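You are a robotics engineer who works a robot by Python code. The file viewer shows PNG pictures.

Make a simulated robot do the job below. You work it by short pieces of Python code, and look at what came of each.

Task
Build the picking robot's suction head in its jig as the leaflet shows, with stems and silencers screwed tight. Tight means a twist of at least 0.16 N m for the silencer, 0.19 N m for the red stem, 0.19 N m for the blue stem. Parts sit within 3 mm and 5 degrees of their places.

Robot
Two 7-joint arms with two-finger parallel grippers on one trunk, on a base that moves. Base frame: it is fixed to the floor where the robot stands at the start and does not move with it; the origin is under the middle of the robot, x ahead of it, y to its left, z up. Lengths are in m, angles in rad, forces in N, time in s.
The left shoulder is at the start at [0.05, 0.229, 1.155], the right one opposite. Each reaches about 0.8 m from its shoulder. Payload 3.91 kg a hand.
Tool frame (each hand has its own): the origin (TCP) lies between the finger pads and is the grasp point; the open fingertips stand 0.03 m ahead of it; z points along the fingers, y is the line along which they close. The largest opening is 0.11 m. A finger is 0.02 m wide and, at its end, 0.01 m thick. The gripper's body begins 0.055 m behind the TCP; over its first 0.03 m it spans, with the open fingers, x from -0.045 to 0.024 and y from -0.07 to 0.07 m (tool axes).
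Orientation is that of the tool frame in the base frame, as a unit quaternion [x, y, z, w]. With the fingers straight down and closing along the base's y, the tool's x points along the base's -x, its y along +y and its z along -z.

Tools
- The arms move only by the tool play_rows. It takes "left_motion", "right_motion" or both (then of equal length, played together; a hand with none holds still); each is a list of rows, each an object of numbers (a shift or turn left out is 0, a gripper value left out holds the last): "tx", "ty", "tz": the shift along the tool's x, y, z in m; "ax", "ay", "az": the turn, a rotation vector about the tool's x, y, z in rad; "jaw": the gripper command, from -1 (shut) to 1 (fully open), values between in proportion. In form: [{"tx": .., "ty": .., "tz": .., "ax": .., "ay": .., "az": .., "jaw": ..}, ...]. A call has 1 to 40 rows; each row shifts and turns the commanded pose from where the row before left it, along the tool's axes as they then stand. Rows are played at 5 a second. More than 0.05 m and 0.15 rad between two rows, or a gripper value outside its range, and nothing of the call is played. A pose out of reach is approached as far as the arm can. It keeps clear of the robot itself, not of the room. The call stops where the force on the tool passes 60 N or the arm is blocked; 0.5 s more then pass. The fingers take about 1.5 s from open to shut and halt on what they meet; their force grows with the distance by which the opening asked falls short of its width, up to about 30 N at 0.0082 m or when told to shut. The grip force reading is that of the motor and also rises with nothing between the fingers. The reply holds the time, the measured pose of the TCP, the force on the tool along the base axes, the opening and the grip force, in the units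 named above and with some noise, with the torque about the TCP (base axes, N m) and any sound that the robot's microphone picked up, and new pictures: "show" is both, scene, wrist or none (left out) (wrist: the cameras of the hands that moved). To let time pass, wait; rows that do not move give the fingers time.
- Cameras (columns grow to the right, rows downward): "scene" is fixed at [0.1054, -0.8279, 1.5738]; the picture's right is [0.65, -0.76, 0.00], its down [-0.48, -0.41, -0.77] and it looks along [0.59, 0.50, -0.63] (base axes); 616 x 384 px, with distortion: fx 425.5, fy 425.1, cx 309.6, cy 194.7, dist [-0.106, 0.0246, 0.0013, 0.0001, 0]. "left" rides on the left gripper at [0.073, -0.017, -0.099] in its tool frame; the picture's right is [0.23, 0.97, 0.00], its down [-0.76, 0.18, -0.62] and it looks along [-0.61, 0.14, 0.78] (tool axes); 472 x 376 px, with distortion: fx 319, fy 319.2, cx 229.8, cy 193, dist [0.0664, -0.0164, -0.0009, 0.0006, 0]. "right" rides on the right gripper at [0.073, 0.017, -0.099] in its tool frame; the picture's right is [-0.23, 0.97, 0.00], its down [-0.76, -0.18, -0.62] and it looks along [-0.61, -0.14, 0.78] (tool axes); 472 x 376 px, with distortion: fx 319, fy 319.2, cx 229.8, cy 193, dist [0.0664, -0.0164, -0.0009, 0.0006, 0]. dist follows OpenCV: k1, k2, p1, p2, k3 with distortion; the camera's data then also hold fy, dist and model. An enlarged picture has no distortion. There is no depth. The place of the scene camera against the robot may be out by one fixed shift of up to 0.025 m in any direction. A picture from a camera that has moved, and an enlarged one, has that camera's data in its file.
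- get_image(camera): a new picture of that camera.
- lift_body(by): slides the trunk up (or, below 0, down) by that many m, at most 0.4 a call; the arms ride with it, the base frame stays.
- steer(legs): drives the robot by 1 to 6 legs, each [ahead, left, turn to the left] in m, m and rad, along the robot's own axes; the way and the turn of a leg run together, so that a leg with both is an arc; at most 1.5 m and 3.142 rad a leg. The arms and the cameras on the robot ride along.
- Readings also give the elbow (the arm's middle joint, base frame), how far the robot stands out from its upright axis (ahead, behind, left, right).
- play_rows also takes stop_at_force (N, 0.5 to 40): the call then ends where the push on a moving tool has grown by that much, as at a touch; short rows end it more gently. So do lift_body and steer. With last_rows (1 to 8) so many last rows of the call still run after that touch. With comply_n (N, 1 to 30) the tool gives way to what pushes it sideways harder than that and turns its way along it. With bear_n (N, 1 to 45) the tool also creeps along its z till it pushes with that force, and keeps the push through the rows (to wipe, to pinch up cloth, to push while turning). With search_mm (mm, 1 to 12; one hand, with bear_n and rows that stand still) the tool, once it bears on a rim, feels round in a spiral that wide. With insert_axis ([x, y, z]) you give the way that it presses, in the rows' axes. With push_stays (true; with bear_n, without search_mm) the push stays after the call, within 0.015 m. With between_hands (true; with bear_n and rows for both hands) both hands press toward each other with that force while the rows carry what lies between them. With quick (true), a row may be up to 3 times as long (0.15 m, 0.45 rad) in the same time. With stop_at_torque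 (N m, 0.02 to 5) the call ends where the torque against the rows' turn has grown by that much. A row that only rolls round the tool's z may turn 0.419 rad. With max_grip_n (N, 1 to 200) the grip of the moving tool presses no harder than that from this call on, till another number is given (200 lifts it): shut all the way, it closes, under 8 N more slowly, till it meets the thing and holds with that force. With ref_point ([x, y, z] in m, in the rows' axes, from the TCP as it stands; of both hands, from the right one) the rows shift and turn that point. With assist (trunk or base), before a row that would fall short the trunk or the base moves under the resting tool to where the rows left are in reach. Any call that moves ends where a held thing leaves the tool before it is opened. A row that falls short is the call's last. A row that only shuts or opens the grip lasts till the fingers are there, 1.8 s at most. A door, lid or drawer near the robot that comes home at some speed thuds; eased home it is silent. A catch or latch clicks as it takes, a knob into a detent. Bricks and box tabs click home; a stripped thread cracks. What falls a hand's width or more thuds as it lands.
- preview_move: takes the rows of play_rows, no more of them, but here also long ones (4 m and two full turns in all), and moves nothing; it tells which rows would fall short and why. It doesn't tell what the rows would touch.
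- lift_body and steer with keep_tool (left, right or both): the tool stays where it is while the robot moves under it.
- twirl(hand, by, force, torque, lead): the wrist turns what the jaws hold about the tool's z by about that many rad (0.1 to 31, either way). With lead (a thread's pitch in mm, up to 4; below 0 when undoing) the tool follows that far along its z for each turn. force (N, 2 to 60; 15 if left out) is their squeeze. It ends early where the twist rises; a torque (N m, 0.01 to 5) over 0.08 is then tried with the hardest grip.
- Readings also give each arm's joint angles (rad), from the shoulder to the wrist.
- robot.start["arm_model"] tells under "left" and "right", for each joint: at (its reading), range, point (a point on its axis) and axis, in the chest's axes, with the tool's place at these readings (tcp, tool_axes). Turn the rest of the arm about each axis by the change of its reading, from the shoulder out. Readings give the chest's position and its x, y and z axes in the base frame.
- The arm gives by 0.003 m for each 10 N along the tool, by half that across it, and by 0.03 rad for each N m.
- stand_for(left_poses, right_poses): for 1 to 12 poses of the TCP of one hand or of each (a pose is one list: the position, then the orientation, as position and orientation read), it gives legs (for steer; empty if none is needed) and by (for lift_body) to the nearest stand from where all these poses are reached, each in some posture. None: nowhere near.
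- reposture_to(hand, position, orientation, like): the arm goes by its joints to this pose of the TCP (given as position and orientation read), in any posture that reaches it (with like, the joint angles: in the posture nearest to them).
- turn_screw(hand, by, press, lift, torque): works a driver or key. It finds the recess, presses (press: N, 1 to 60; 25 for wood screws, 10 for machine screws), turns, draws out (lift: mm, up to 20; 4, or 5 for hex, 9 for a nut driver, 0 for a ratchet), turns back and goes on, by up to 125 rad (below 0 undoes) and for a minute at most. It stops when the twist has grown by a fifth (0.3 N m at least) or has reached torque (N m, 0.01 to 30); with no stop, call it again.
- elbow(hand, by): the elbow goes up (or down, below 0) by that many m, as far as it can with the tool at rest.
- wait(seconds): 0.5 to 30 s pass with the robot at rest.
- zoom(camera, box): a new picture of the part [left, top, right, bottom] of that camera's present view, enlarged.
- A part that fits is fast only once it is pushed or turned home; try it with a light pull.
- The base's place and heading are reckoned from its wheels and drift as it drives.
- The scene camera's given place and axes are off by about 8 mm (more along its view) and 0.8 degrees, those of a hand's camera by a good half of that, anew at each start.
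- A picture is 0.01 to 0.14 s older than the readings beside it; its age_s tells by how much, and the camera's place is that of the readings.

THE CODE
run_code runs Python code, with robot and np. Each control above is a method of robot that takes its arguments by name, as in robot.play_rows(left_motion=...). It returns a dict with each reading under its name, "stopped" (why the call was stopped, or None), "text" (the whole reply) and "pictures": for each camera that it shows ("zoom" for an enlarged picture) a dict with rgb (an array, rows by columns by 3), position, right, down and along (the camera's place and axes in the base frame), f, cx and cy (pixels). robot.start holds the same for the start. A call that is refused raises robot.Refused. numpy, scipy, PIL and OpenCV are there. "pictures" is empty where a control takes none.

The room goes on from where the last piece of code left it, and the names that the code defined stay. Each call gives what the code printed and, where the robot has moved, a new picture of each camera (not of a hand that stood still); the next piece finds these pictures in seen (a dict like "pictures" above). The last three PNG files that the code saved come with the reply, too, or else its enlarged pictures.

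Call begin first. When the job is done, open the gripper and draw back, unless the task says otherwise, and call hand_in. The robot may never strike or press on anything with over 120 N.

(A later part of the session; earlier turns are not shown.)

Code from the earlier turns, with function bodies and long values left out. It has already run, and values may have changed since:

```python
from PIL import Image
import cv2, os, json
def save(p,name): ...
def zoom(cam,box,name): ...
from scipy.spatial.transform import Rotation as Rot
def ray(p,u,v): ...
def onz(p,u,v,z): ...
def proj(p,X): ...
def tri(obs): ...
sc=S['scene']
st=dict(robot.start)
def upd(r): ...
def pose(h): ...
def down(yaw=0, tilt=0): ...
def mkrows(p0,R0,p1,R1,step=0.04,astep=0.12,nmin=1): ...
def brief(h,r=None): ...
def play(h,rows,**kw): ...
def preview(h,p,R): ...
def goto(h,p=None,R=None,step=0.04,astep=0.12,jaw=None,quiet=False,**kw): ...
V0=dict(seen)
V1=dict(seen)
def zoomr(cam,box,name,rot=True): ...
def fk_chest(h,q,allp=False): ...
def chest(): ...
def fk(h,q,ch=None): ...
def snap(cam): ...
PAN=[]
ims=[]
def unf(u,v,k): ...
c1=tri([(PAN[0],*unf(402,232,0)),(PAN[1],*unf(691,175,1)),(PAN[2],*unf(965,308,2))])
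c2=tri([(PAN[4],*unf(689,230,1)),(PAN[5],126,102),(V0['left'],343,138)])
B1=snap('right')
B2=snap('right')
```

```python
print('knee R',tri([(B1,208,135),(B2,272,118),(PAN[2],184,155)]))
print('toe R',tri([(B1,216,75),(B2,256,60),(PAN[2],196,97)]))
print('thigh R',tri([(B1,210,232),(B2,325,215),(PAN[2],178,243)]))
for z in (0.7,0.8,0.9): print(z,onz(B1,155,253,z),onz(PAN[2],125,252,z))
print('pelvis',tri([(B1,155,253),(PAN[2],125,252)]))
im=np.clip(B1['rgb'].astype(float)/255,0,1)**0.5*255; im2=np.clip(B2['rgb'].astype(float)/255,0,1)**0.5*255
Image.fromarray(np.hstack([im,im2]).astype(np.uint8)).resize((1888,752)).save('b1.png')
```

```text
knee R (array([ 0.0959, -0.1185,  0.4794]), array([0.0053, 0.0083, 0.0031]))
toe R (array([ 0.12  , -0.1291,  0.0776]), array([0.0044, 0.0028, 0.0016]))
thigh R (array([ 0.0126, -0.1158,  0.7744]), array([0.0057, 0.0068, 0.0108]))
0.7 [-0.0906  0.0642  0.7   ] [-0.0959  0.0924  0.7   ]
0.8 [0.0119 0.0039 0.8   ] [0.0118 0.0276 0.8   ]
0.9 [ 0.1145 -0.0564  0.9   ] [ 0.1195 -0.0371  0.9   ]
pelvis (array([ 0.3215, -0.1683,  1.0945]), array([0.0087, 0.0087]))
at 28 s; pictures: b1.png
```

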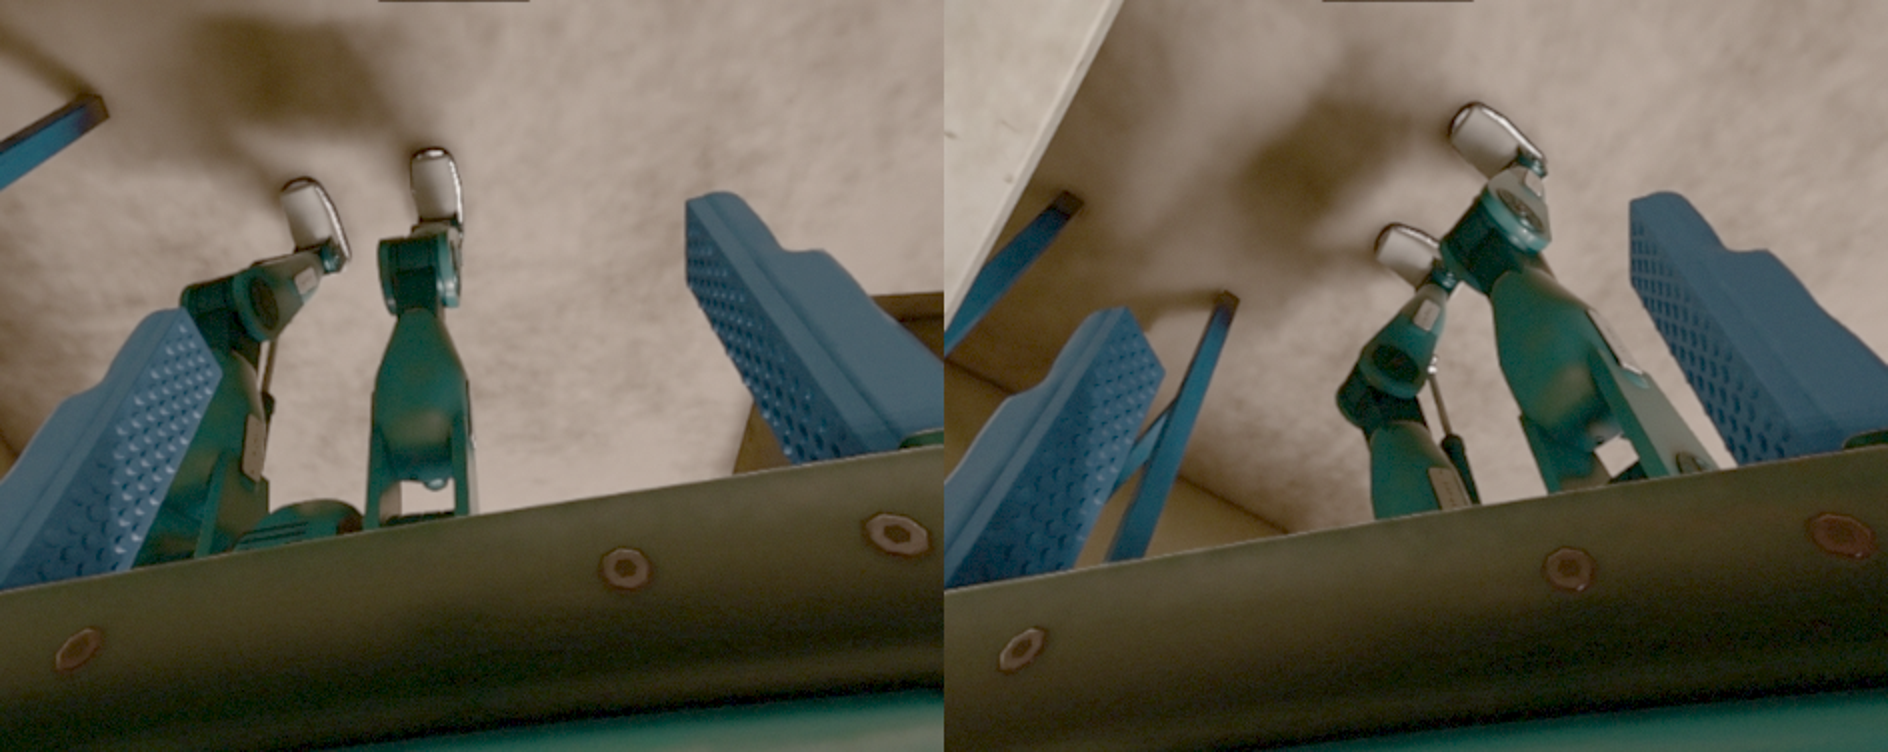

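```python
goto('right',[0.35,-0.28,1.2],down(-135,0),quiet=True)
goto('right',[0.35,-0.25,1.22],down(-20,0))
goto('left',[0.35,0.22,1.22],down(0,0))
def base(): return np.array(st['robot x, y, heading'],float)
def drive_to(x,y,th,**kw):
    b=base(); d=np.array([x-b[0],y-b[1]]); c,s=np.cos(b[2]),np.sin(b[2])
    legs=[[float(c*d[0]+s*d[1]),float(-s*d[0]+c*d[1]),0.0]]
    if np.linalg.norm(d)<0.003: legs=[]
    if abs(th-b[2])>0.005: legs.append([0.0,0.0,float(th-b[2])])
    t0=st['clock']; r=upd(robot.steer(legs=legs,**kw)); print('drive',legs,'dt',round(st['clock']-t0,2),base(),r['stopped'],st['stands out']); return r
TH=-0.155
nU=np.array([np.cos(TH),np.sin(TH),0]); nV=np.array([-np.sin(TH),np.cos(TH),0])
def UV(u,v,z=0): return nU*u+nV*v+np.array([0,0,z])
def toUV(p): return np.array([nU@p,nV@p,p[2]])
p=UV(0.05,-0.08); r=drive_to(p[0],p[1],TH); print(r['text'])
```

```text
right t 35.5 p [ 0.3495 -0.2494  1.2193] z [ 0.  0. -1.] yaw -19.8 F [-0.7, -0.1, 0.1] T [-0.02, 0.0, 0.02] gap 0.1098 gf 0.1 q [2.037, 1.087, -1.562, 2.101, -1.161, 1.819, -1.728] stop: None
left t 36.6 p [0.349  0.2207 1.2233] z [ 0.002 -0.    -1.   ] yaw -0.2 F [-0.5, -0.1, -0.4] T [0.0, -0.04, 0.0] gap 0.1101 gf 0.0 q [2.014, 0.997, -1.527, 2.101, 1.997, -1.799, 1.155] stop: None
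drive [[0.03666289030745457, -0.08729663395900668, 0.0], [0.0, 0.0, -0.156]] dt 2.1 [ 0.0396 -0.0876 -0.163 ] None [0.398, 0.295, 0.539, 0.555]
clock: 38.7
left_position: [0.4173, 0.0758, 1.2216]
left_orientation: [0.081, 0.997, 0.001, -0.001]
left_ft_force: [0.7, 0.0, 0.1]
left_torque: [-0.01, -0.02, 0.02]
left_finger_gap: 0.1101
left_finger_force: 0.1
left_joint angles: [2.014, 0.995, -1.527, 2.096, 1.998, -1.801, 1.154]
left_elbow: [0.3291, 0.3522, 1.3368]
right_position: [0.3428, -0.3877, 1.22]
right_orientation: [0.251, 0.968, 0.0, 0.0]
right_ft_force: [-0.4, 0.4, 0.3]
right_torque: [0.02, 0.0, 0.01]
right_finger_gap: 0.1098
right_finger_force: 0.1
right_joint angles: [2.039, 1.087, -1.56, 2.101, -1.159, 1.82, -1.724]
right_elbow: [0.1515, -0.6045, 1.3258]
trunk travel left (down, up): [-0.475, 0.028]
robot x, y, heading: [0.0396, -0.0876, -0.163]
stands out: [0.398, 0.295, 0.539, 0.555]
chest position: [0.0369, -0.0871, 1.2546]
chest axes: [[0.9876, -0.1569, -0.0001], [0.1569, 0.9876, -0.0002], [0.0002, 0.0002, 1.0]]
at 39 s; pictures: scene, right, left
```

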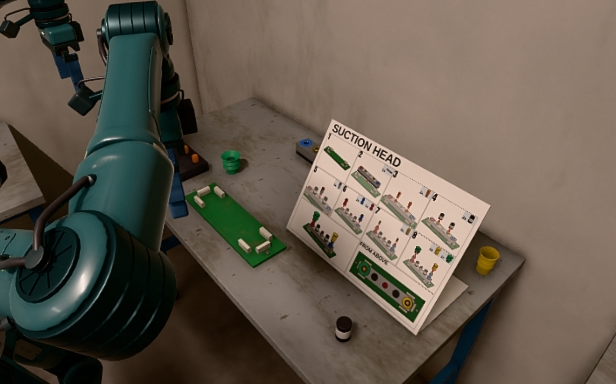

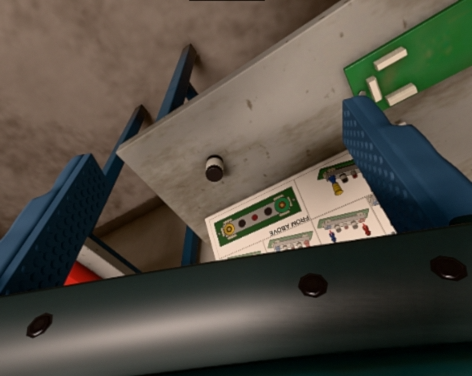

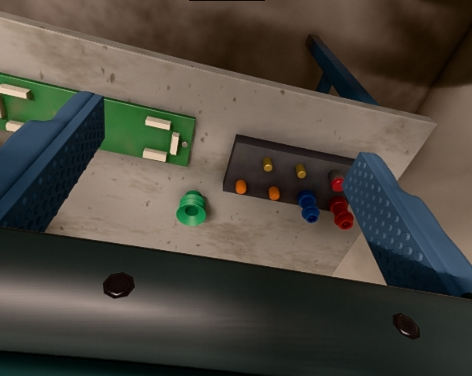

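```python
for i in range(4):
    t0=st['clock']; r=upd(robot.steer(legs=[[0.045,0,0]])); b=base()
    print(round(st['clock']-t0,2),b,toUV(np.r_[b[:2],0]),r['stopped'],st['chest position'])
    if r['stopped'] or st['clock']-t0>2.2: break
```

```text
1.5 [ 0.085  -0.0948 -0.16  ] [ 0.0986 -0.0805  0.    ] None [0.0813, -0.0938, 1.2555]
1.2 [ 0.1274 -0.0985 -0.156 ] [ 0.1411 -0.0777  0.    ] None [0.1263, -0.1009, 1.2546]
1.2 [ 0.1691 -0.1065 -0.162 ] [ 0.1835 -0.0791  0.    ] None [0.1717, -0.1083, 1.2548]
1.2 [ 0.2165 -0.1155 -0.155 ] [ 0.2317 -0.0807  0.    ] None [0.2154, -0.1151, 1.2542]
at 44 s; pictures: scene, right, left
```

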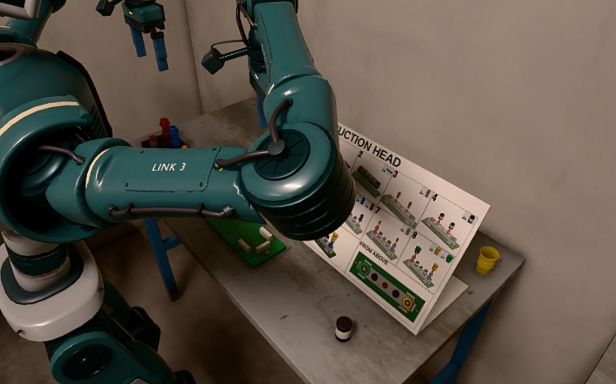

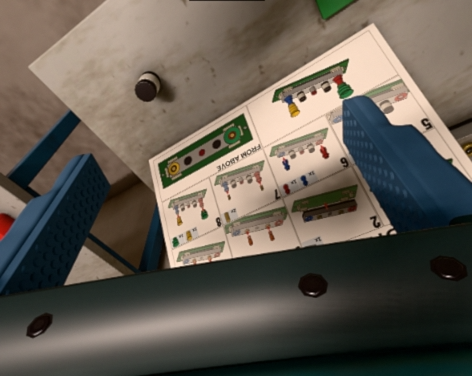

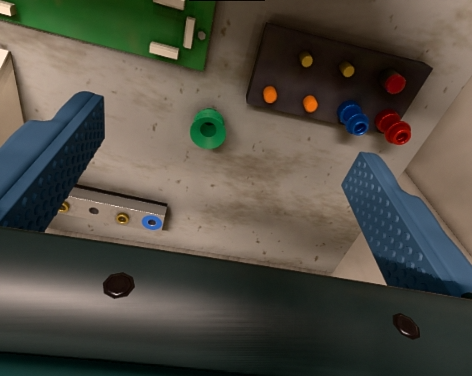

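```python
TD=np.degrees(TH)
goto('left',UV(0.80,0.05,1.15),down(TD-70,0))
L1=snap('left'); save(L1,'a.png')
goto('left',UV(0.86,0.0,1.15),down(TD-70,-22))
```

```text
left t 46.4 p [ 0.7982 -0.0725  1.1498] z [-0.001  -0.0044 -1.    ] yaw -79.0 F [0.8, 0.4, 0.1] T [0.04, 0.0, 0.0] gap 0.1101 gf 0.1 q [1.728, 0.386, -1.56, 1.15, 1.679, -1.693, -0.45] stop: None
left t 47.7 p [ 0.849  -0.1333  1.1499] z [ 0.0781 -0.3634 -0.9284] yaw -78.5 F [0.3, 0.8, -0.1] T [0.01, 0.01, -0.02] gap 0.1101 gf 0.1 q [1.632, 0.305, -1.424, 0.923, 1.728, -1.419, -0.595] stop: None
at 48 s; pictures: scene, left, a.png
```

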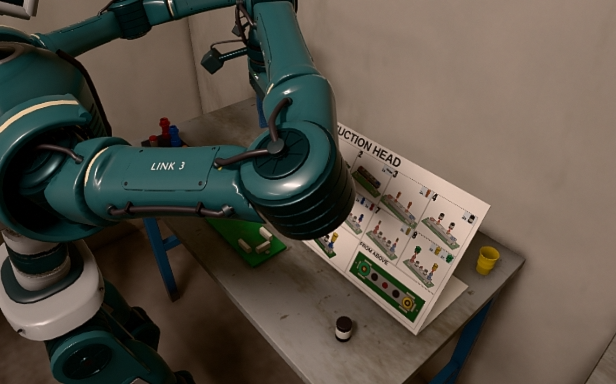

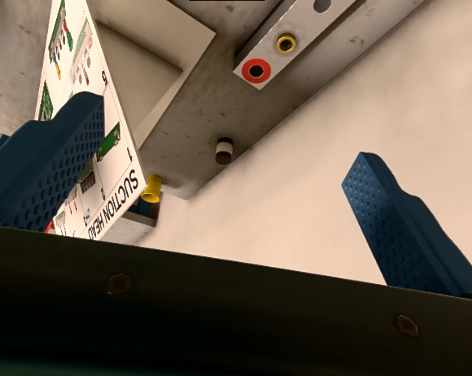

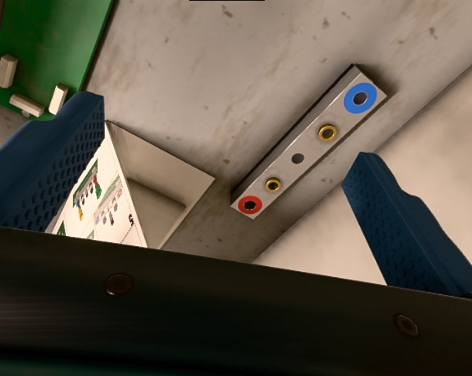

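```python
L2=seen['left']
print('red',toUV(tri([(L1,249.5,204.5),(L2,256,70)])[0]),tri([(L1,249.5,204.5),(L2,256,70)])[1])
print('brass',toUV(tri([(L1,274,185),(L2,286,43)])[0]))
print('leaf back-left',toUV(tri([(L1,215,178),(L2,216,33)])[0]))
for n,(p,u,v,z) in dict(red=(L1,249.5,204.5,.85),blue=(L1,360,98,.85),leafBL=(L1,107,122,.82),leafback=(L1,215,178,.82),sil2top=(L2,223,157,.857),sil2bot=(L2,225,143,.82),yel=(L2,151,196,.865),edge=(L2,300,110,.82),edge2=(L2,420,3,.82),edge3=(L2,190,198,.82),edgeL1=(L1,440,85,.82)).items():
    print(n,toUV(onz(p,u,v,z)))
print('yel',toUV(tri([(L2,151,196),(sc,489,254)])[0]))
print('leaf top right',toUV(tri([(L2,147,184),(sc,490,206)])[0]),tri([(L2,147,184),(sc,490,206)])[1])
zoomr('left',[110,90,270,230],'z1.png')
```

```text
red [ 0.9775 -0.1621  0.8356] [0.0002 0.0002]
brass [ 0.9711 -0.0917  0.8637]
leaf back-left [ 0.9142 -0.1742  0.7931]
red [ 0.9699 -0.1525  0.85  ]
blue [0.9842 0.0695 0.85  ]
leafBL [ 0.7231 -0.1571  0.82  ]
leafback [ 0.905  -0.1569  0.82  ]
sil2top [ 1.0338 -0.3398  0.857 ]
sil2bot [ 1.0364 -0.3432  0.82  ]
yel [ 0.976  -0.5654  0.865 ]
edge [ 1.0904 -0.1928  0.82  ]
edge2 [1.083  0.0082 0.82  ]
edge3 [ 1.0824 -0.5911  0.82  ]
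edgeL1 [1.0755 0.1331 0.82  ]
yel [ 0.9771 -0.5747  0.8585]
leaf top right [ 0.9793 -0.5122  0.9134] [0.0521 0.0521]
at 48 s; pictures: z1.png
```

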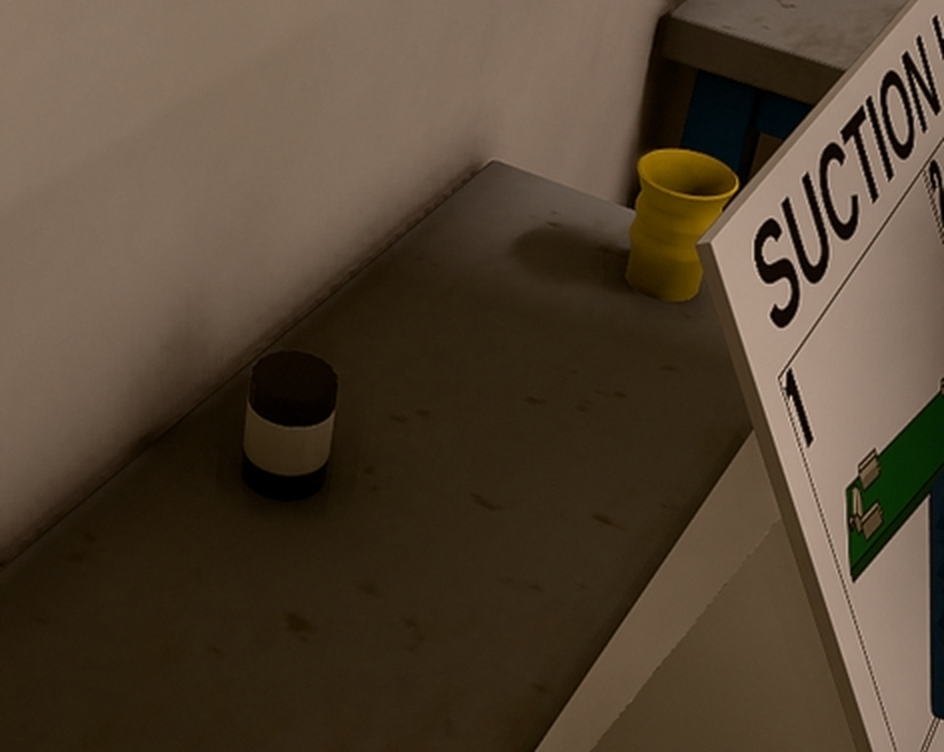

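```python
import time
goto('left',UV(0.78,0.06,1.15),down(TD-70,0))
P=[]
for i in range(6):
    r=robot.get_image(camera='left'); p=r['pictures']['left']; P.append(np.r_[p['position'],p['along'],p['right']])
print(r.keys(),r['text']); print(np.array(P))
for i in range(4):
    upd(robot.wait(seconds=0.5)); print(st['left_position'],st['left_orientation'],st['left_ft_force'],st['left_torque'],st['chest position'])
```

```text
left t 49.0 p [ 0.7799 -0.0606  1.1495] z [ 0.0034 -0.0054 -1.    ] yaw -78.9 F [1.0, 0.0, -0.1] T [-0.04, -0.01, -0.01] gap 0.1101 gf 0.0 q [1.735, 0.461, -1.562, 1.279, 1.689, -1.684, -0.393] stop: None
dict_keys(['stopped', 'text', 'taken', 'pictures']) taken
[[ 0.7487  0.0089  1.2489  0.2581 -0.5734 -0.7776  0.912   0.4102  0.0003]
 [ 0.7487  0.0089  1.2489  0.2581 -0.5734 -0.7776  0.912   0.4102  0.0003]
 [ 0.7487  0.0089  1.2489  0.2581 -0.5734 -0.7776  0.912   0.4102  0.0003]
 [ 0.7487  0.0089  1.2489  0.2581 -0.5734 -0.7776  0.912   0.4102  0.0003]
 [ 0.7487  0.0089  1.2489  0.2581 -0.5734 -0.7776  0.912   0.4102  0.0003]
 [ 0.7487  0.0089  1.2489  0.2581 -0.5734 -0.7776  0.912   0.4102  0.0003]]
[0.7801, -0.0609, 1.1494] [0.636, 0.772, -0.002, 0.002] [-0.2, -0.3, 0.4] [0.0, 0.02, 0.04] [0.2149, -0.115, 1.2542]
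[0.7801, -0.061, 1.1493] [0.636, 0.772, -0.002, 0.002] [0.3, 0.6, -0.1] [0.03, 0.01, 0.05] [0.2149, -0.1149, 1.2542]
[0.7801, -0.061, 1.1494] [0.636, 0.772, -0.002, 0.002] [-0.2, 0.0, -0.1] [0.0, 0.0, 0.0] [0.2149, -0.1149, 1.2542]
[0.7801, -0.061, 1.1494] [0.636, 0.772, -0.002, 0.002] [-0.8, 0.5, 0.2] [-0.01, -0.02, 0.01] [0.2149, -0.1149, 1.2542]
at 51 s; pictures: scene, left
```

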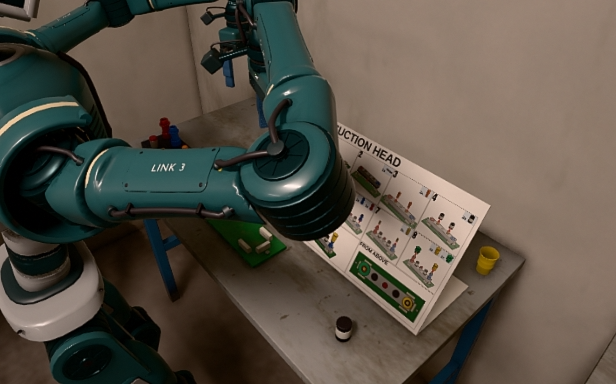

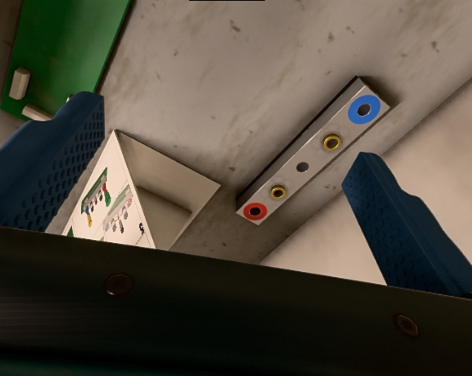

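```python
def zm(cam,box):
    return robot.zoom(camera=cam,box=[int(round(b)) for b in box])['pictures']['zoom']
def view_pose(T,yaw,tilt,dist,ang=25,h='left'):
    # pose whose camera sees T at 'ang' deg off the tool axis from dist
    R=down(yaw,tilt); cam=np.array([0.073,-0.017 if h=='left' else 0.017,-0.099])
    d=np.array([-np.sin(np.radians(ang)),0.06 if h=='left' else -0.06,np.cos(np.radians(ang))]); d/=np.linalg.norm(d)
    return np.array(T)-R.apply(cam+d*dist),R
def settle(): upd(robot.wait(seconds=0.5))
CAL={'left':[],'right':[]}
T=UV(0.68,0.21,0.84)
goto('left',UV(0.68,0.15,1.12),down(TD-70,0),quiet=True)
for yaw,tilt,dist in [(-110,0,0.30),(-150,0,0.30),(-130,15,0.30),(-70,0,0.28),(-40,15,0.30),(-20,0,0.33),(0,-15,0.34),(20,0,0.29),(50,10,0.3),(80,0,0.3),(60,-10,0.34),(0,20,0.3)]:
    p,R=view_pose(T,TD+yaw,tilt,dist); print(toUV(p),end=' ')
    goto('left',p,R); settle()
    CAL['left'].append(dict(full=snap('left'),zoom=zm('left',[100,0,360,207]),pose=pose('left')))
Image.fromarray(np.vstack([np.hstack([c['zoom']['rgb'] for c in CAL['left'][i*4:i*4+4]]) for i in range(3)]).astype(np.uint8)).save('cal.png')
```

```text
[0.6974 0.2607 1.0124] left t 53.9 p [0.7307 0.1509 1.0149] z [-0.0058  0.0059 -1.    ] yaw -118.8 F [-0.8, -0.2, -0.3] T [-0.03, -0.02, 0.0] gap 0.1101 gf 0.1 q [1.539, 1.086, -1.672, 1.682, 1.541, -1.45, -1.318] stop: None
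[0.7259 0.2376 1.0124] left t 55.9 p [0.7543 0.1207 1.012 ] z [-0.0013 -0.0043 -1.    ] yaw -159.6 F [0.2, 0.7, 0.4] T [-0.04, 0.03, 0.01] gap 0.1101 gf 0.0 q [1.51, 0.974, -1.637, 1.587, 1.538, -1.454, -2.011] stop: None
[0.6838 0.2161 1.0204] left t 57.7 p [0.7088 0.1082 1.0198] z [ 0.2001  0.1663 -0.9656] yaw -138.8 F [0.2, 0.2, -0.4] T [0.0, -0.02, 0.0] gap 0.1101 gf 0.1 q [1.56, 1.038, -1.709, 1.955, 1.255, -1.494, -1.314] stop: None
[0.6648 0.2525 0.9943] left t 60.4 p [0.6946 0.1469 0.9949] z [-0.0006  0.0056 -1.    ] yaw -78.6 F [-0.9, 0.1, -0.1] T [0.02, 0.0, -0.03] gap 0.1101 gf 0.0 q [1.408, 1.159, -1.599, 1.831, 1.461, -1.422, -0.532] stop: None
[0.6739 0.2138 1.0204] left t 62.2 p [0.6989 0.1077 1.0197] z [-0.1727  0.1954 -0.9654] yaw -48.6 F [0.3, -0.5, -0.1] T [0.02, 0.02, 0.0] gap 0.1101 gf 0.0 q [1.464, 0.909, -1.59, 1.688, 1.518, -1.737, 0.096] stop: None
[0.6168 0.23   1.0395] left t 64.0 p [0.6446 0.1331 1.0405] z [ 0.0039 -0.001  -1.    ] yaw -28.7 F [-1.1, 0.8, 1.0] T [-0.03, 0.01, 0.0] gap 0.1101 gf 0.1 q [1.433, 1.255, -1.501, 2.072, 1.501, -1.532, 0.475] stop: None
[0.558  0.2066 1.0233] left t 65.7 p [0.5838 0.1177 1.024 ] z [ 0.2553 -0.0427 -0.9659] yaw -8.5 F [-0.6, -0.4, 0.0] T [-0.03, -0.01, 0.02] gap 0.1101 gf 0.1 q [1.321, 1.442, -1.532, 2.464, 1.161, -1.332, 1.079] stop: None
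[0.6338 0.1928 1.0034] left t 67.4 p [0.6559 0.0913 1.0044] z [-0.0047  0.0076 -1.    ] yaw 10.7 F [-0.5, -0.2, -0.4] T [-0.01, -0.03, 0.03] gap 0.1101 gf 0.1 q [1.396, 1.103, -1.569, 2.009, 1.436, -1.473, 1.257] stop: None
[0.6661 0.1919 1.0191] left t 69.2 p [0.6859 0.0879 1.0173] z [-0.1288 -0.1152 -0.985 ] yaw 41.7 F [-0.5, 0.0, -0.1] T [-0.02, -0.01, 0.03] gap 0.1101 gf 0.1 q [1.384, 1.045, -1.491, 1.784, 1.635, -1.501, 1.613] stop: None
[0.6717 0.1571 1.0124] left t 71.2 p [0.69   0.0513 1.0138] z [-0.0065 -0.0047 -1.    ] yaw 71.4 F [0.0, 0.4, -0.2] T [-0.02, -0.01, 0.02] gap 0.1101 gf 0.0 q [1.415, 0.937, -1.538, 1.857, 1.464, -1.506, 2.325] stop: None
[0.6301 0.1169 1.0332] left t 72.9 p [0.6401 0.0185 1.0318] z [ 0.1124  0.1393 -0.9838] yaw 50.8 F [1.2, 0.4, -0.2] T [-0.01, -0.02, -0.01] gap 0.1101 gf 0.0 q [1.503, 0.846, -1.609, 2.1, 1.353, -1.639, 2.3] stop: None
[0.6886 0.209  1.0203] left t 75.8 p [0.7132 0.1009 1.0204] z [-0.3395  0.0523 -0.9392] yaw -9.0 F [-0.3, 0.0, -0.6] T [0.0, 0.01, 0.02] gap 0.1101 gf 0.0 q [1.447, 0.85, -1.564, 1.468, 1.705, -1.759, 0.632] stop: None
at 76 s; pictures: scene, left, cal.png
```

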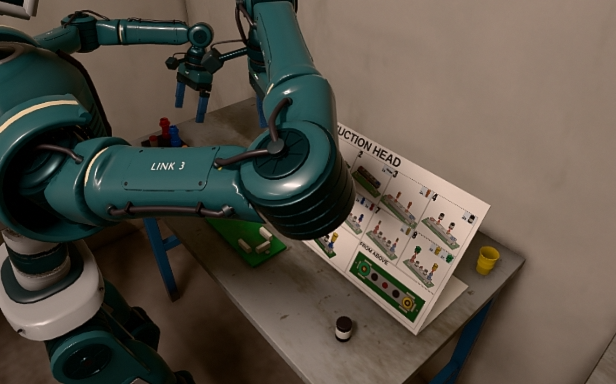

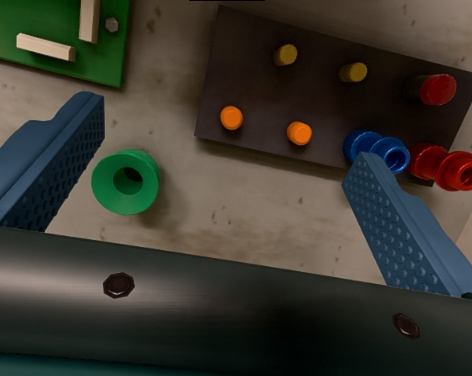

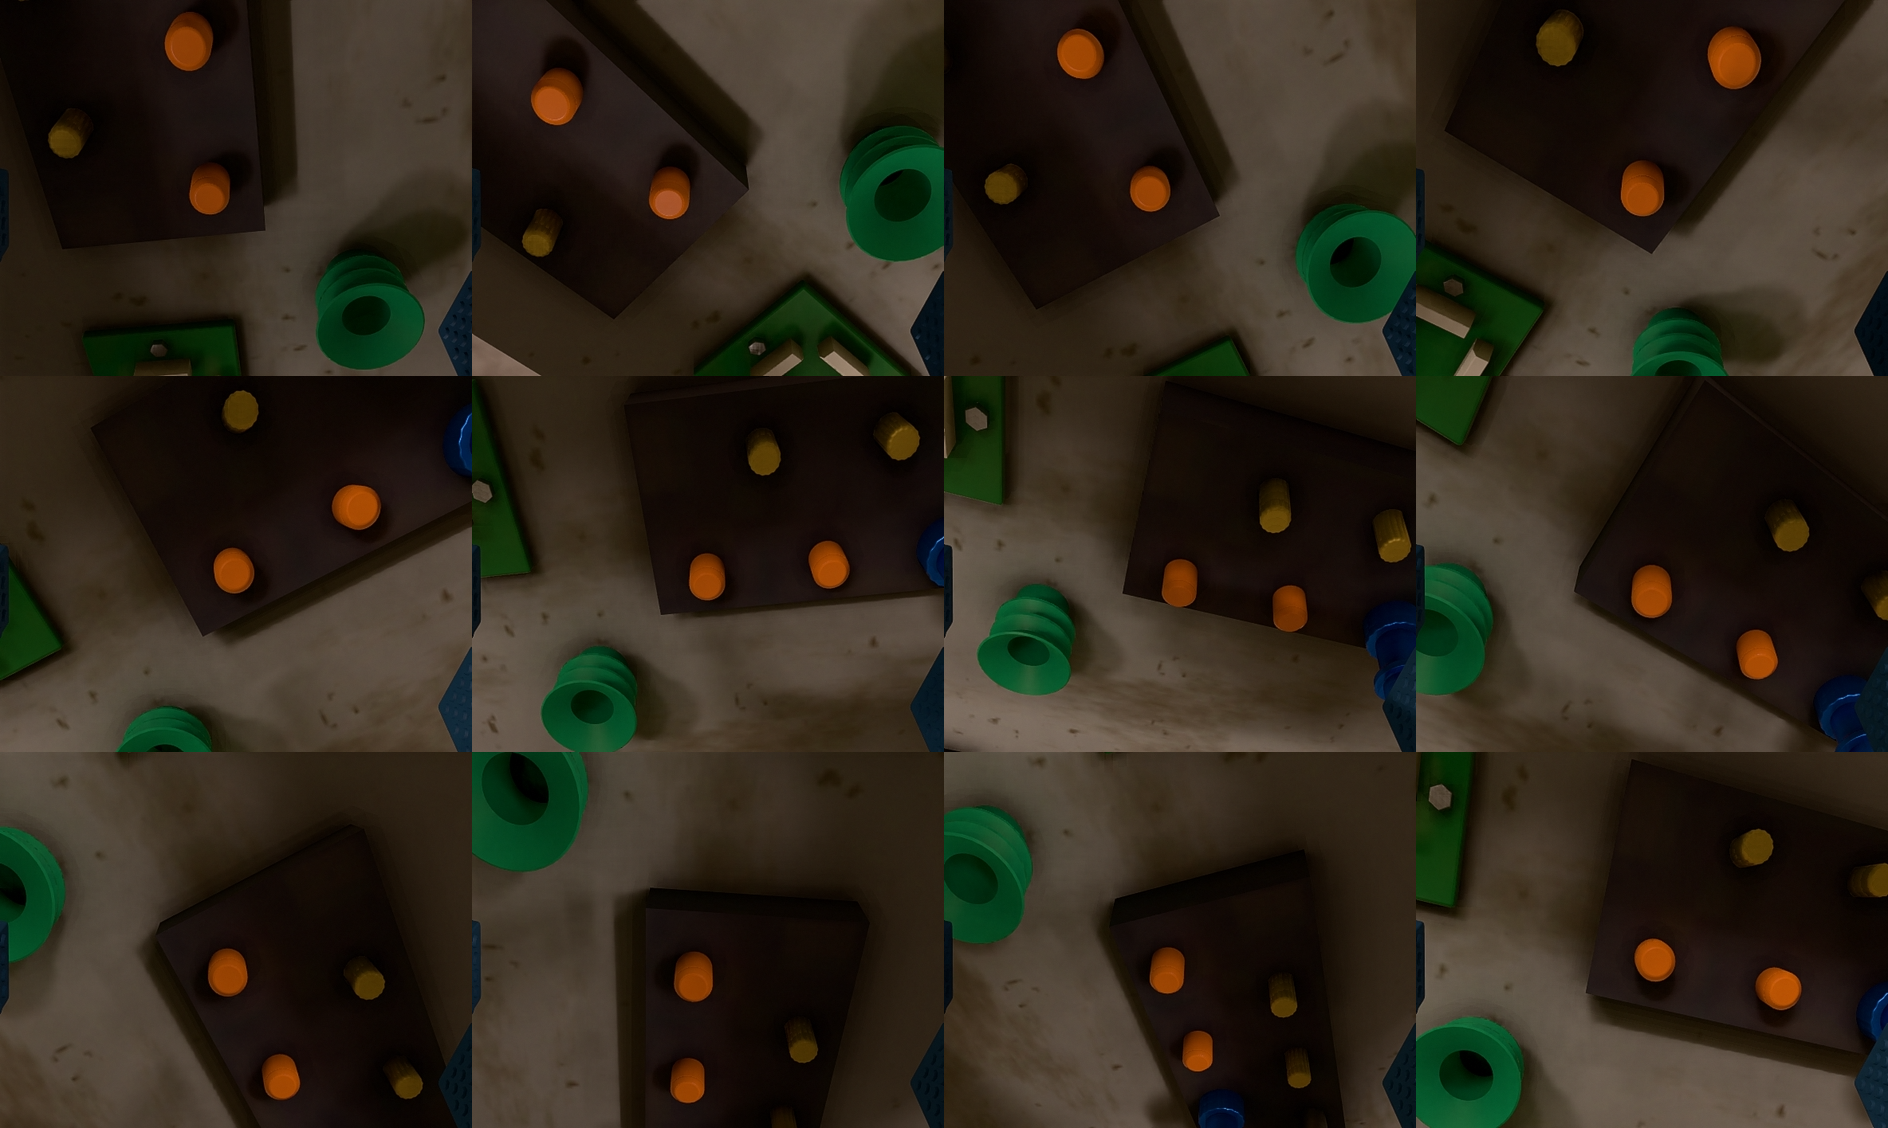

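```python
from scipy.optimize import least_squares
from scipy import ndimage as ndi
DELTA={'left':np.zeros(6),'right':np.zeros(6)}
def corr(p,d):
    C=np.stack([p['right'],p['down'],p['along']],1); U,_,Vt=np.linalg.svd(C); C=U@Vt
    q=dict(p); q['position']=np.array(p['position'])+C@d[:3]; C2=C@Rot.from_rotvec(d[3:6]).as_matrix()
    q['right'],q['down'],q['along']=C2[:,0],C2[:,1],C2[:,2]; return q
def hsv(p): return cv2.cvtColor(p['rgb'].astype(np.uint8),cv2.COLOR_RGB2HSV).astype(int)
def blobs(mask,amin=30):
    lab,n=ndi.label(mask); out=[]
    for i in range(1,n+1):
        m=ndi.binary_fill_holes(lab==i); a=m.sum()
        if a<amin: continue
        ys,xs=np.nonzero(m)
        edge=xs.min()==0 or ys.min()==0 or xs.max()==mask.shape[1]-1 or ys.max()==mask.shape[0]-1
        out.append((xs.mean(),ys.mean(),a,edge))
    return out
def orange(p):
    r,g,b=[p['rgb'][...,i].astype(float) for i in range(3)]
    return (r>95)&(g<0.58*r)&(g>0.3*r)&(b<0.4*r)
O=[UV(0.68,0.225,0.845),UV(0.68,0.285,0.845)]
obs=[]
for i,c in enumerate(CAL['left']):
    p=c['zoom']; bl=[b for b in blobs(orange(p),300) if not b[3]]
    pts=[toUV(onz(p,b[0],b[1],0.845)) for b in bl]
    order=np.argsort([x[1] for x in pts]); print(i,[pts[k].round(4) for k in order],[bl[k][2] for k in order])
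    if len(bl)==2:
        for j,k in enumerate(order): obs.append((i,j,bl[k][0],bl[k][1]))
def res(x):
    d=x[:6];X=x[6:].reshape(-1,3);out=[]
    for i,j,u,v in obs: out+=list(proj(corr(CAL['left'][i]['zoom'],d),X[j])-[u,v])
    return np.r_[out,d[:3]/0.005*0.5,d[3:]/0.009*0.5]
s=least_squares(res,np.r_[np.zeros(6),np.ravel(O)],x_scale=0.001); print(s.x[:6],[toUV(x) for x in s.x[6:].reshape(-1,3)],np.sqrt(np.mean(s.fun[:-6]**2)));print(s.fun.round(1))
```

```text
0 [array([0.6795, 0.2193, 0.845 ]), array([0.6804, 0.2858, 0.845 ])] [np.int64(960), np.int64(1536)]
1 [array([0.6794, 0.2191, 0.845 ]), array([0.6802, 0.2851, 0.845 ])] [np.int64(1293), np.int64(1743)]
2 [array([0.6806, 0.2197, 0.845 ]), array([0.6814, 0.2857, 0.845 ])] [np.int64(1245), np.int64(1664)]
3 [array([0.679 , 0.2237, 0.845 ]), array([0.6795, 0.2896, 0.845 ])] [np.int64(1587), np.int64(2302)]
4 [array([0.6784, 0.2228, 0.845 ]), array([0.6788, 0.288 , 0.845 ])] [np.int64(1372), np.int64(1625)]
5 [array([0.6767, 0.2235, 0.845 ]), array([0.6769, 0.2884, 0.845 ])] [np.int64(1237), np.int64(1390)]
6 [array([0.6741, 0.2219, 0.845 ]), array([0.6742, 0.2869, 0.845 ])] [np.int64(1238), np.int64(1123)]
7 [array([0.6765, 0.2215, 0.845 ]), array([0.6768, 0.2864, 0.845 ])] [np.int64(1618), np.int64(1482)]
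8 [array([0.6756, 0.2199, 0.845 ]), array([0.6761, 0.2849, 0.845 ])] [np.int64(1376), np.int64(1203)]
9 [array([0.6759, 0.2188, 0.845 ]), array([0.6764, 0.2838, 0.845 ])] [np.int64(1284), np.int64(1036)]
10 [array([0.6752, 0.2188, 0.845 ]), array([0.6756, 0.2835, 0.845 ])] [np.int64(1141), np.int64(903)]
11 [array([0.6771, 0.2225, 0.845 ]), array([0.6776, 0.2876, 0.845 ])] [np.int64(1327), np.int64(1404)]
[-0.0023 -0.0026  0.0066 -0.0053 -0.0055  0.022 ] [array([0.6781, 0.2201, 0.8434]), array([0.6801, 0.2847, 0.8427])] 1.2276624723351717
[ 1.1 -3.5  1.  -2.9  0.7 -1.4  0.9 -1.3 -1.1  0.3 -1.4  1.  -1.2  2.7 -1.6  3.4 -0.8  0.2  0.3 -0.4 -1.6  0.4 -0.7  0.1 -0.   1.4 -0.5  0.5  0.8 -1.3  1.5
 -1.3  0.8  0.9  0.8  1.2  0.6  0.3  0.2  0.3  0.4  0.4 -0.  -0.2 -0.5 -0.5  0.5 -0.5 -0.2 -0.3  0.7 -0.3 -0.3  1.2]
at 76 s; pictures: none, as the robot has not moved
```

```python
def ortho(p,z,u0,u1,v0,v1,res=0.0005,gray=False):
    us=np.arange(u1,u0,-res); vs=np.arange(v1,v0,-res)   # up = +u, left = +v
    Ug,Vg=np.meshgrid(us,vs,indexing='ij')
    X=Ug[...,None]*nU+Vg[...,None]*nV+np.array([0,0,z])-np.array(p['position'])
    zc=X@np.array(p['along']); x=X@np.array(p['right'])/zc; y=X@np.array(p['down'])/zc
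    ok=(zc>0.01)&(x*x+y*y<1.5)
    if p.get('dist') is not None:
        k1,k2,p1,p2,k3=p['dist']; r2=x*x+y*y; f=1+k1*r2+k2*r2*r2+k3*r2**3
        x,y=x*f+2*p1*x*y+p2*(r2+2*x*x),y*f+p1*(r2+2*y*y)+2*p2*x*y
    mx=(p['f']*x+p['cx']).astype(np.float32); my=(p.get('fy',p['f'])*y+p['cy']).astype(np.float32)
    mx[~ok]=-10
    im=cv2.remap(p['rgb'].astype(np.uint8),mx,my,cv2.INTER_CUBIC,borderValue=0)
    valid=(mx>2)&(my>2)&(mx<p['rgb'].shape[1]-3)&(my<p['rgb'].shape[0]-3)
    return im,valid,(mx,my),(us,vs)
def tablemask(im,valid):
    f=cv2.GaussianBlur(im.astype(np.float32),(0,0),1.5); r,g,b=f[...,0],f[...,1],f[...,2]
    m=valid&(r>28)&(g<0.95*r)&(g>0.66*r)&(b<0.93*g)&(b>0.35*g)
    return m
def band(im,m):
    g=np.log(im.astype(np.float32).mean(2)+5)
    return cv2.GaussianBlur(g,(0,0),1.2)-cv2.GaussianBlur(g,(0,0),6)
def tracks(views,z,box,res=0.0005,w=16,srch=14,thr=0.8,nmax=120):
    Os=[ortho(p,z,*box,res) for p in views]
    Ms=[ndi.binary_erosion(ndi.binary_closing(tablemask(o[0],o[1]),iterations=1),iterations=w+6) for o in Os]
    Bs=[band(o[0],m) for o,m in zip(Os,Ms)]
    T=[];used=np.zeros(Bs[0].shape,bool)
    for a in range(len(views)):
        e=cv2.cornerMinEigenVal(Bs[a],15,3)*Ms[a]
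        mx=(ndi.maximum_filter(e,25)==e)&(e>2e-5)
        ys,xs=np.nonzero(mx); o=np.argsort(-e[ys,xs])
        for y,x in zip(ys[o],xs[o]):
            H,W=e.shape
            if used[y,x] or min(y,x,H-1-y,W-1-x)<w+srch+1: continue
            t=Bs[a][y-w:y+w+1,x-w:x+w+1]; tr=[]
            for b in range(len(views)):
                if not Ms[b][y,x]: continue
                c=cv2.matchTemplate(Bs[b][y-w-srch:y+w+srch+1,x-w-srch:x+w+srch+1],t,cv2.TM_CCOEFF_NORMED)
                iy,ix=np.unravel_index(c.argmax(),c.shape)
                if c.max()<thr or min(iy,ix)==0 or max(iy,ix)==2*srch: continue
                dy=0.5*(c[iy-1,ix]-c[iy+1,ix])/(c[iy-1,ix]-2*c[iy,ix]+c[iy+1,ix]); dx=0.5*(c[iy,ix-1]-c[iy,ix+1])/(c[iy,ix-1]-2*c[iy,ix]+c[iy,ix+1])
                yy,xx=y+iy-srch+dy,x+ix-srch+dx
                tr.append((b,float(ndi.map_coordinates(Os[b][2][0],[[yy],[xx]],order=1)[0]),float(ndi.map_coordinates(Os[b][2][1],[[yy],[xx]],order=1)[0])))
            if len(tr)>=3:
                T.append(tr); used[max(0,y-14):y+14,max(0,x-14):x+14]=True
    return T,Os
d0=s.x[:6].copy()
for z in (0.808,0.814,0.82):
    views=[corr(c['zoom'],d0) for c in CAL['left']]+[corr(c['full'],d0) for c in CAL['left']]
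    TR,Os=tracks(views,z,(0.5,0.95,-0.05,0.45)); print(z,len(TR),sum(map(len,TR)),np.bincount([b for t in TR for b,_,_ in t],minlength=24))
    print(np.median([tri([(views[b],u,v) for b,u,v in t])[0][2] for t in TR if len(t)>=6]))
```

```text
0.808 322 2370 [ 47  43  61  58  70  93 135  60  38  40  93  47 127  67 114 166 169 174 162 161  95  93 132 125]
0.8020580087125874
0.814 305 1935 [ 40  37  53  55  66  88  93  59  31  27  49  44 102  57 101 143 150 150 108 154  93  66  56 113]
0.8024732591013705
0.82 290 1481 [ 40  29  47  48  58  77  76  39  22  18  34  30  84  45  87 109 105 114  75 135  53  42  44  70]
0.8022922084179
at 76 s; pictures: none, as the robot has not moved
```

```python
def norm_xy(p,u,v):
    if p.get('dist') is not None:
        K=np.array([[p['f'],0,p['cx']],[0,p.get('fy',p['f']),p['cy']],[0,0,1.]])
        return cv2.undistortPoints(np.array([[[u,v]]],float),K,np.array(p['dist'],float))[0,0]
    return np.array([(u-p['cx'])/p['f'],(v-p['cy'])/p['f']])
def calib(h,TR,raw,pid,d0,z0,sp=0.0004,sr=0.002,planar=True):
    N=max(pid)+1
    C0=[];P0=[]
    for k in range(N):
        p=corr(raw[pid.index(k)],np.zeros(6)); C0.append(np.stack([p['right'],p['down'],p['along']],1)); P0.append(p['position'])
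    C0=np.array(C0);P0=np.array(P0)
    ti=np.array([i for i,t in enumerate(TR) for _ in t]); vi=np.array([pid[b] for t in TR for b,_,_ in t])
    xy=np.array([np.r_[norm_xy(raw[b],u,v),1] for t in TR for b,u,v in t]); cnt=np.bincount(ti)
    def geo(x):
        d=x[:6];z=x[6];e=x[9:].reshape(N,6)
        C=Rot.from_rotvec(e[:,3:]).as_matrix()@C0@Rot.from_rotvec(d[3:]).as_matrix(); P=P0+C0@d[:3]+e[:,:3]
        D=np.einsum('nij,nj->ni',C[vi],xy); O=P[vi]
        n=np.array([x[7],x[8],1.]); c=np.array([0.7,0,z])
        X=O+D*(((c-O)@n)/(D@n))[:,None]
        M=np.stack([np.bincount(ti,X[:,k])/cnt for k in range(2)],1)
        return (X[:,:2]-M[ti]),e
    def f(x):
        r,e=geo(x)
        r=r/0.0003; a=np.linalg.norm(r,axis=1,keepdims=True); r=r*np.sqrt(np.log1p(a*a+1e-12)/(a*a+1e-12))
        return np.r_[r.ravel(),e[:,:3].ravel()/sp,e[:,3:].ravel()/sr,x[:3]/0.005,x[3:6]/0.015,x[7:9]/0.002]
    s=least_squares(f,np.r_[d0,z0,0,0,np.zeros(6*N)],x_scale=0.001)
    r,e=geo(s.x); cov=np.linalg.inv(s.jac.T@s.jac)
    print('delta',s.x[:6],'z',s.x[6:9],'sd',np.sqrt(np.diag(cov))[:7],'med res mm',1000*np.median(np.linalg.norm(r,axis=1)))
    print((e*1000).round(1)); return s.x[:6],s.x[6]
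views=[corr(c['zoom'],d0) for c in CAL['left']]+[corr(c['full'],d0) for c in CAL['left']]
TR,Os=tracks(views,0.8022,(0.5,0.95,-0.05,0.45),srch=10,thr=0.85)
raw=[c['zoom'] for c in CAL['left']]+[c['full'] for c in CAL['left']]; pid=list(range(12))*2
dl,zt=calib('left',TR,raw,pid,d0,0.802)
```

```text
delta [-0.002  -0.0026  0.0165  0.0039 -0.0018 -0.0002] z [0.8007 0.0005 0.0002] sd [0.0004 0.0008 0.0022 0.0007 0.0017 0.0022 0.0008] med res mm 0.1968726195147637
[[-0.1  0.2 -0.2 -0.9  0.7 -0. ]
 [ 0.5 -0.1 -0.   0.7 -1.2 -0.4]
 [-0.2  0.1  0.1  0.1  0.2  0.3]
 [ 0.1 -0.6  0.3 -1.   0.5 -0.8]
 [-0.1 -0.  -0.2 -0.1 -1.3 -0.1]
 [ 0.2 -0.2 -0.2 -0.8  1.  -0.9]
 [ 0.2  0.2 -0.6  0.5  0.7  0.2]
 [-1.1 -0.2  0.7 -0.1  1.9 -0.1]
 [-0.1 -0.   0.6  1.5 -1.1  0.4]
 [ 0.   0.2  0.3  0.3 -0.3  0.5]
 [ 0.5  0.6 -0.9 -0.1  1.7  0.3]
 [ 0.2  0.   0.2 -0.3 -0.5  0.9]]
at 76 s; pictures: none, as the robot has not moved
```

```python
goto('left',UV(0.80,0.25,1.02),down(TD-60,0))
goto('left',UV(0.83,0.25,0.875),down(TD-20,0))
r=goto('left',UV(0.83,0.25,0.815),down(TD-20,0),step=0.002,stop_at_force=3); print(r['text'])
settle(); brief('left')
TOUCH=snap('left')
```

```text
left t 78.8 p [0.8281 0.1223 1.0206] z [ 0.0017 -0.0011 -1.    ] yaw -68.8 F [0.3, -0.7, -0.5] T [0.03, -0.01, 0.01] gap 0.1101 gf 0.0 q [1.45, 0.771, -1.515, 1.173, 1.504, -1.508, -0.641] stop: None
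left t 80.5 p [0.8585 0.1187 0.8746] z [ 0.001   0.0039 -1.    ] yaw -28.7 F [-0.2, 0.7, 0.2] T [0.0, -0.02, 0.03] gap 0.1101 gf 0.1 q [1.208, 0.487, -1.506, 0.635, 1.461, -1.251, -0.188] stop: None
left t 85.9 p [0.859  0.1192 0.83  ] z [-0.0044 -0.0009 -1.    ] yaw -29.0 F [1.4, 0.0, 0.3] T [0.05, -0.06, 0.03] gap 0.1101 gf 0.0 q [1.164, 0.36, -1.545, 0.38, 1.539, -1.18, -0.326] stop: stopped in row 25 (left hand): the force on the tool changed by as much as was asked; the commanded pose now lies on the row's line, as far along as the tool got
clock: 85.9
left_position: [0.859, 0.1192, 0.83]
left_orientation: [0.25, 0.968, -0.001, -0.002]
left_ft_force: [1.4, 0.0, 0.3]
left_torque: [0.05, -0.06, 0.03]
left_finger_gap: 0.1101
left_finger_force: 0.0
left_joint angles: [1.164, 0.36, -1.545, 0.38, 1.539, -1.18, -0.326]
left_elbow: [0.5858, 0.1482, 1.1364]
right_position: [0.5208, -0.4169, 1.2187]
right_orientation: [0.251, 0.968, 0.0, 0.0]
right_ft_force: [-0.2, 0.3, -0.2]
right_torque: [0.02, 0.01, 0.01]
right_finger_gap: 0.1098
right_finger_force: 0.0
right_joint angles: [2.04, 1.086, -1.56, 2.1, -1.157, 1.822, -1.724]
right_elbow: [0.3295, -0.6352, 1.3283]
left joints allow a turn about the tool's z of: [2.618, -3.316]
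trunk travel left (down, up): [-0.474, 0.029]
robot x, y, heading: [0.2168, -0.1155, -0.155]
stands out: [0.647, 0.295, 0.402, 0.555]
chest position: [0.2149, -0.1151, 1.2535]
chest axes: [[0.9876, -0.1573, 0.0], [0.1573, 0.9876, 0.0001], [0.0, -0.0001, 1.0]]
stopped in row 25 (left hand): the force on the tool changed by as much as was asked; the commanded pose now lies on the row's line, as far along as the tool got
left t 86.4 p [0.859  0.1191 0.8301] z [-0.0044 -0.0009 -1.    ] yaw -29.0 F [-0.2, 0.5, 0.7] T [0.04, -0.01, 0.0] gap 0.1101 gf 0.1 q [1.164, 0.36, -1.545, 0.38, 1.541, -1.18, -0.326] stop: None
at 86 s; pictures: scene, left
```

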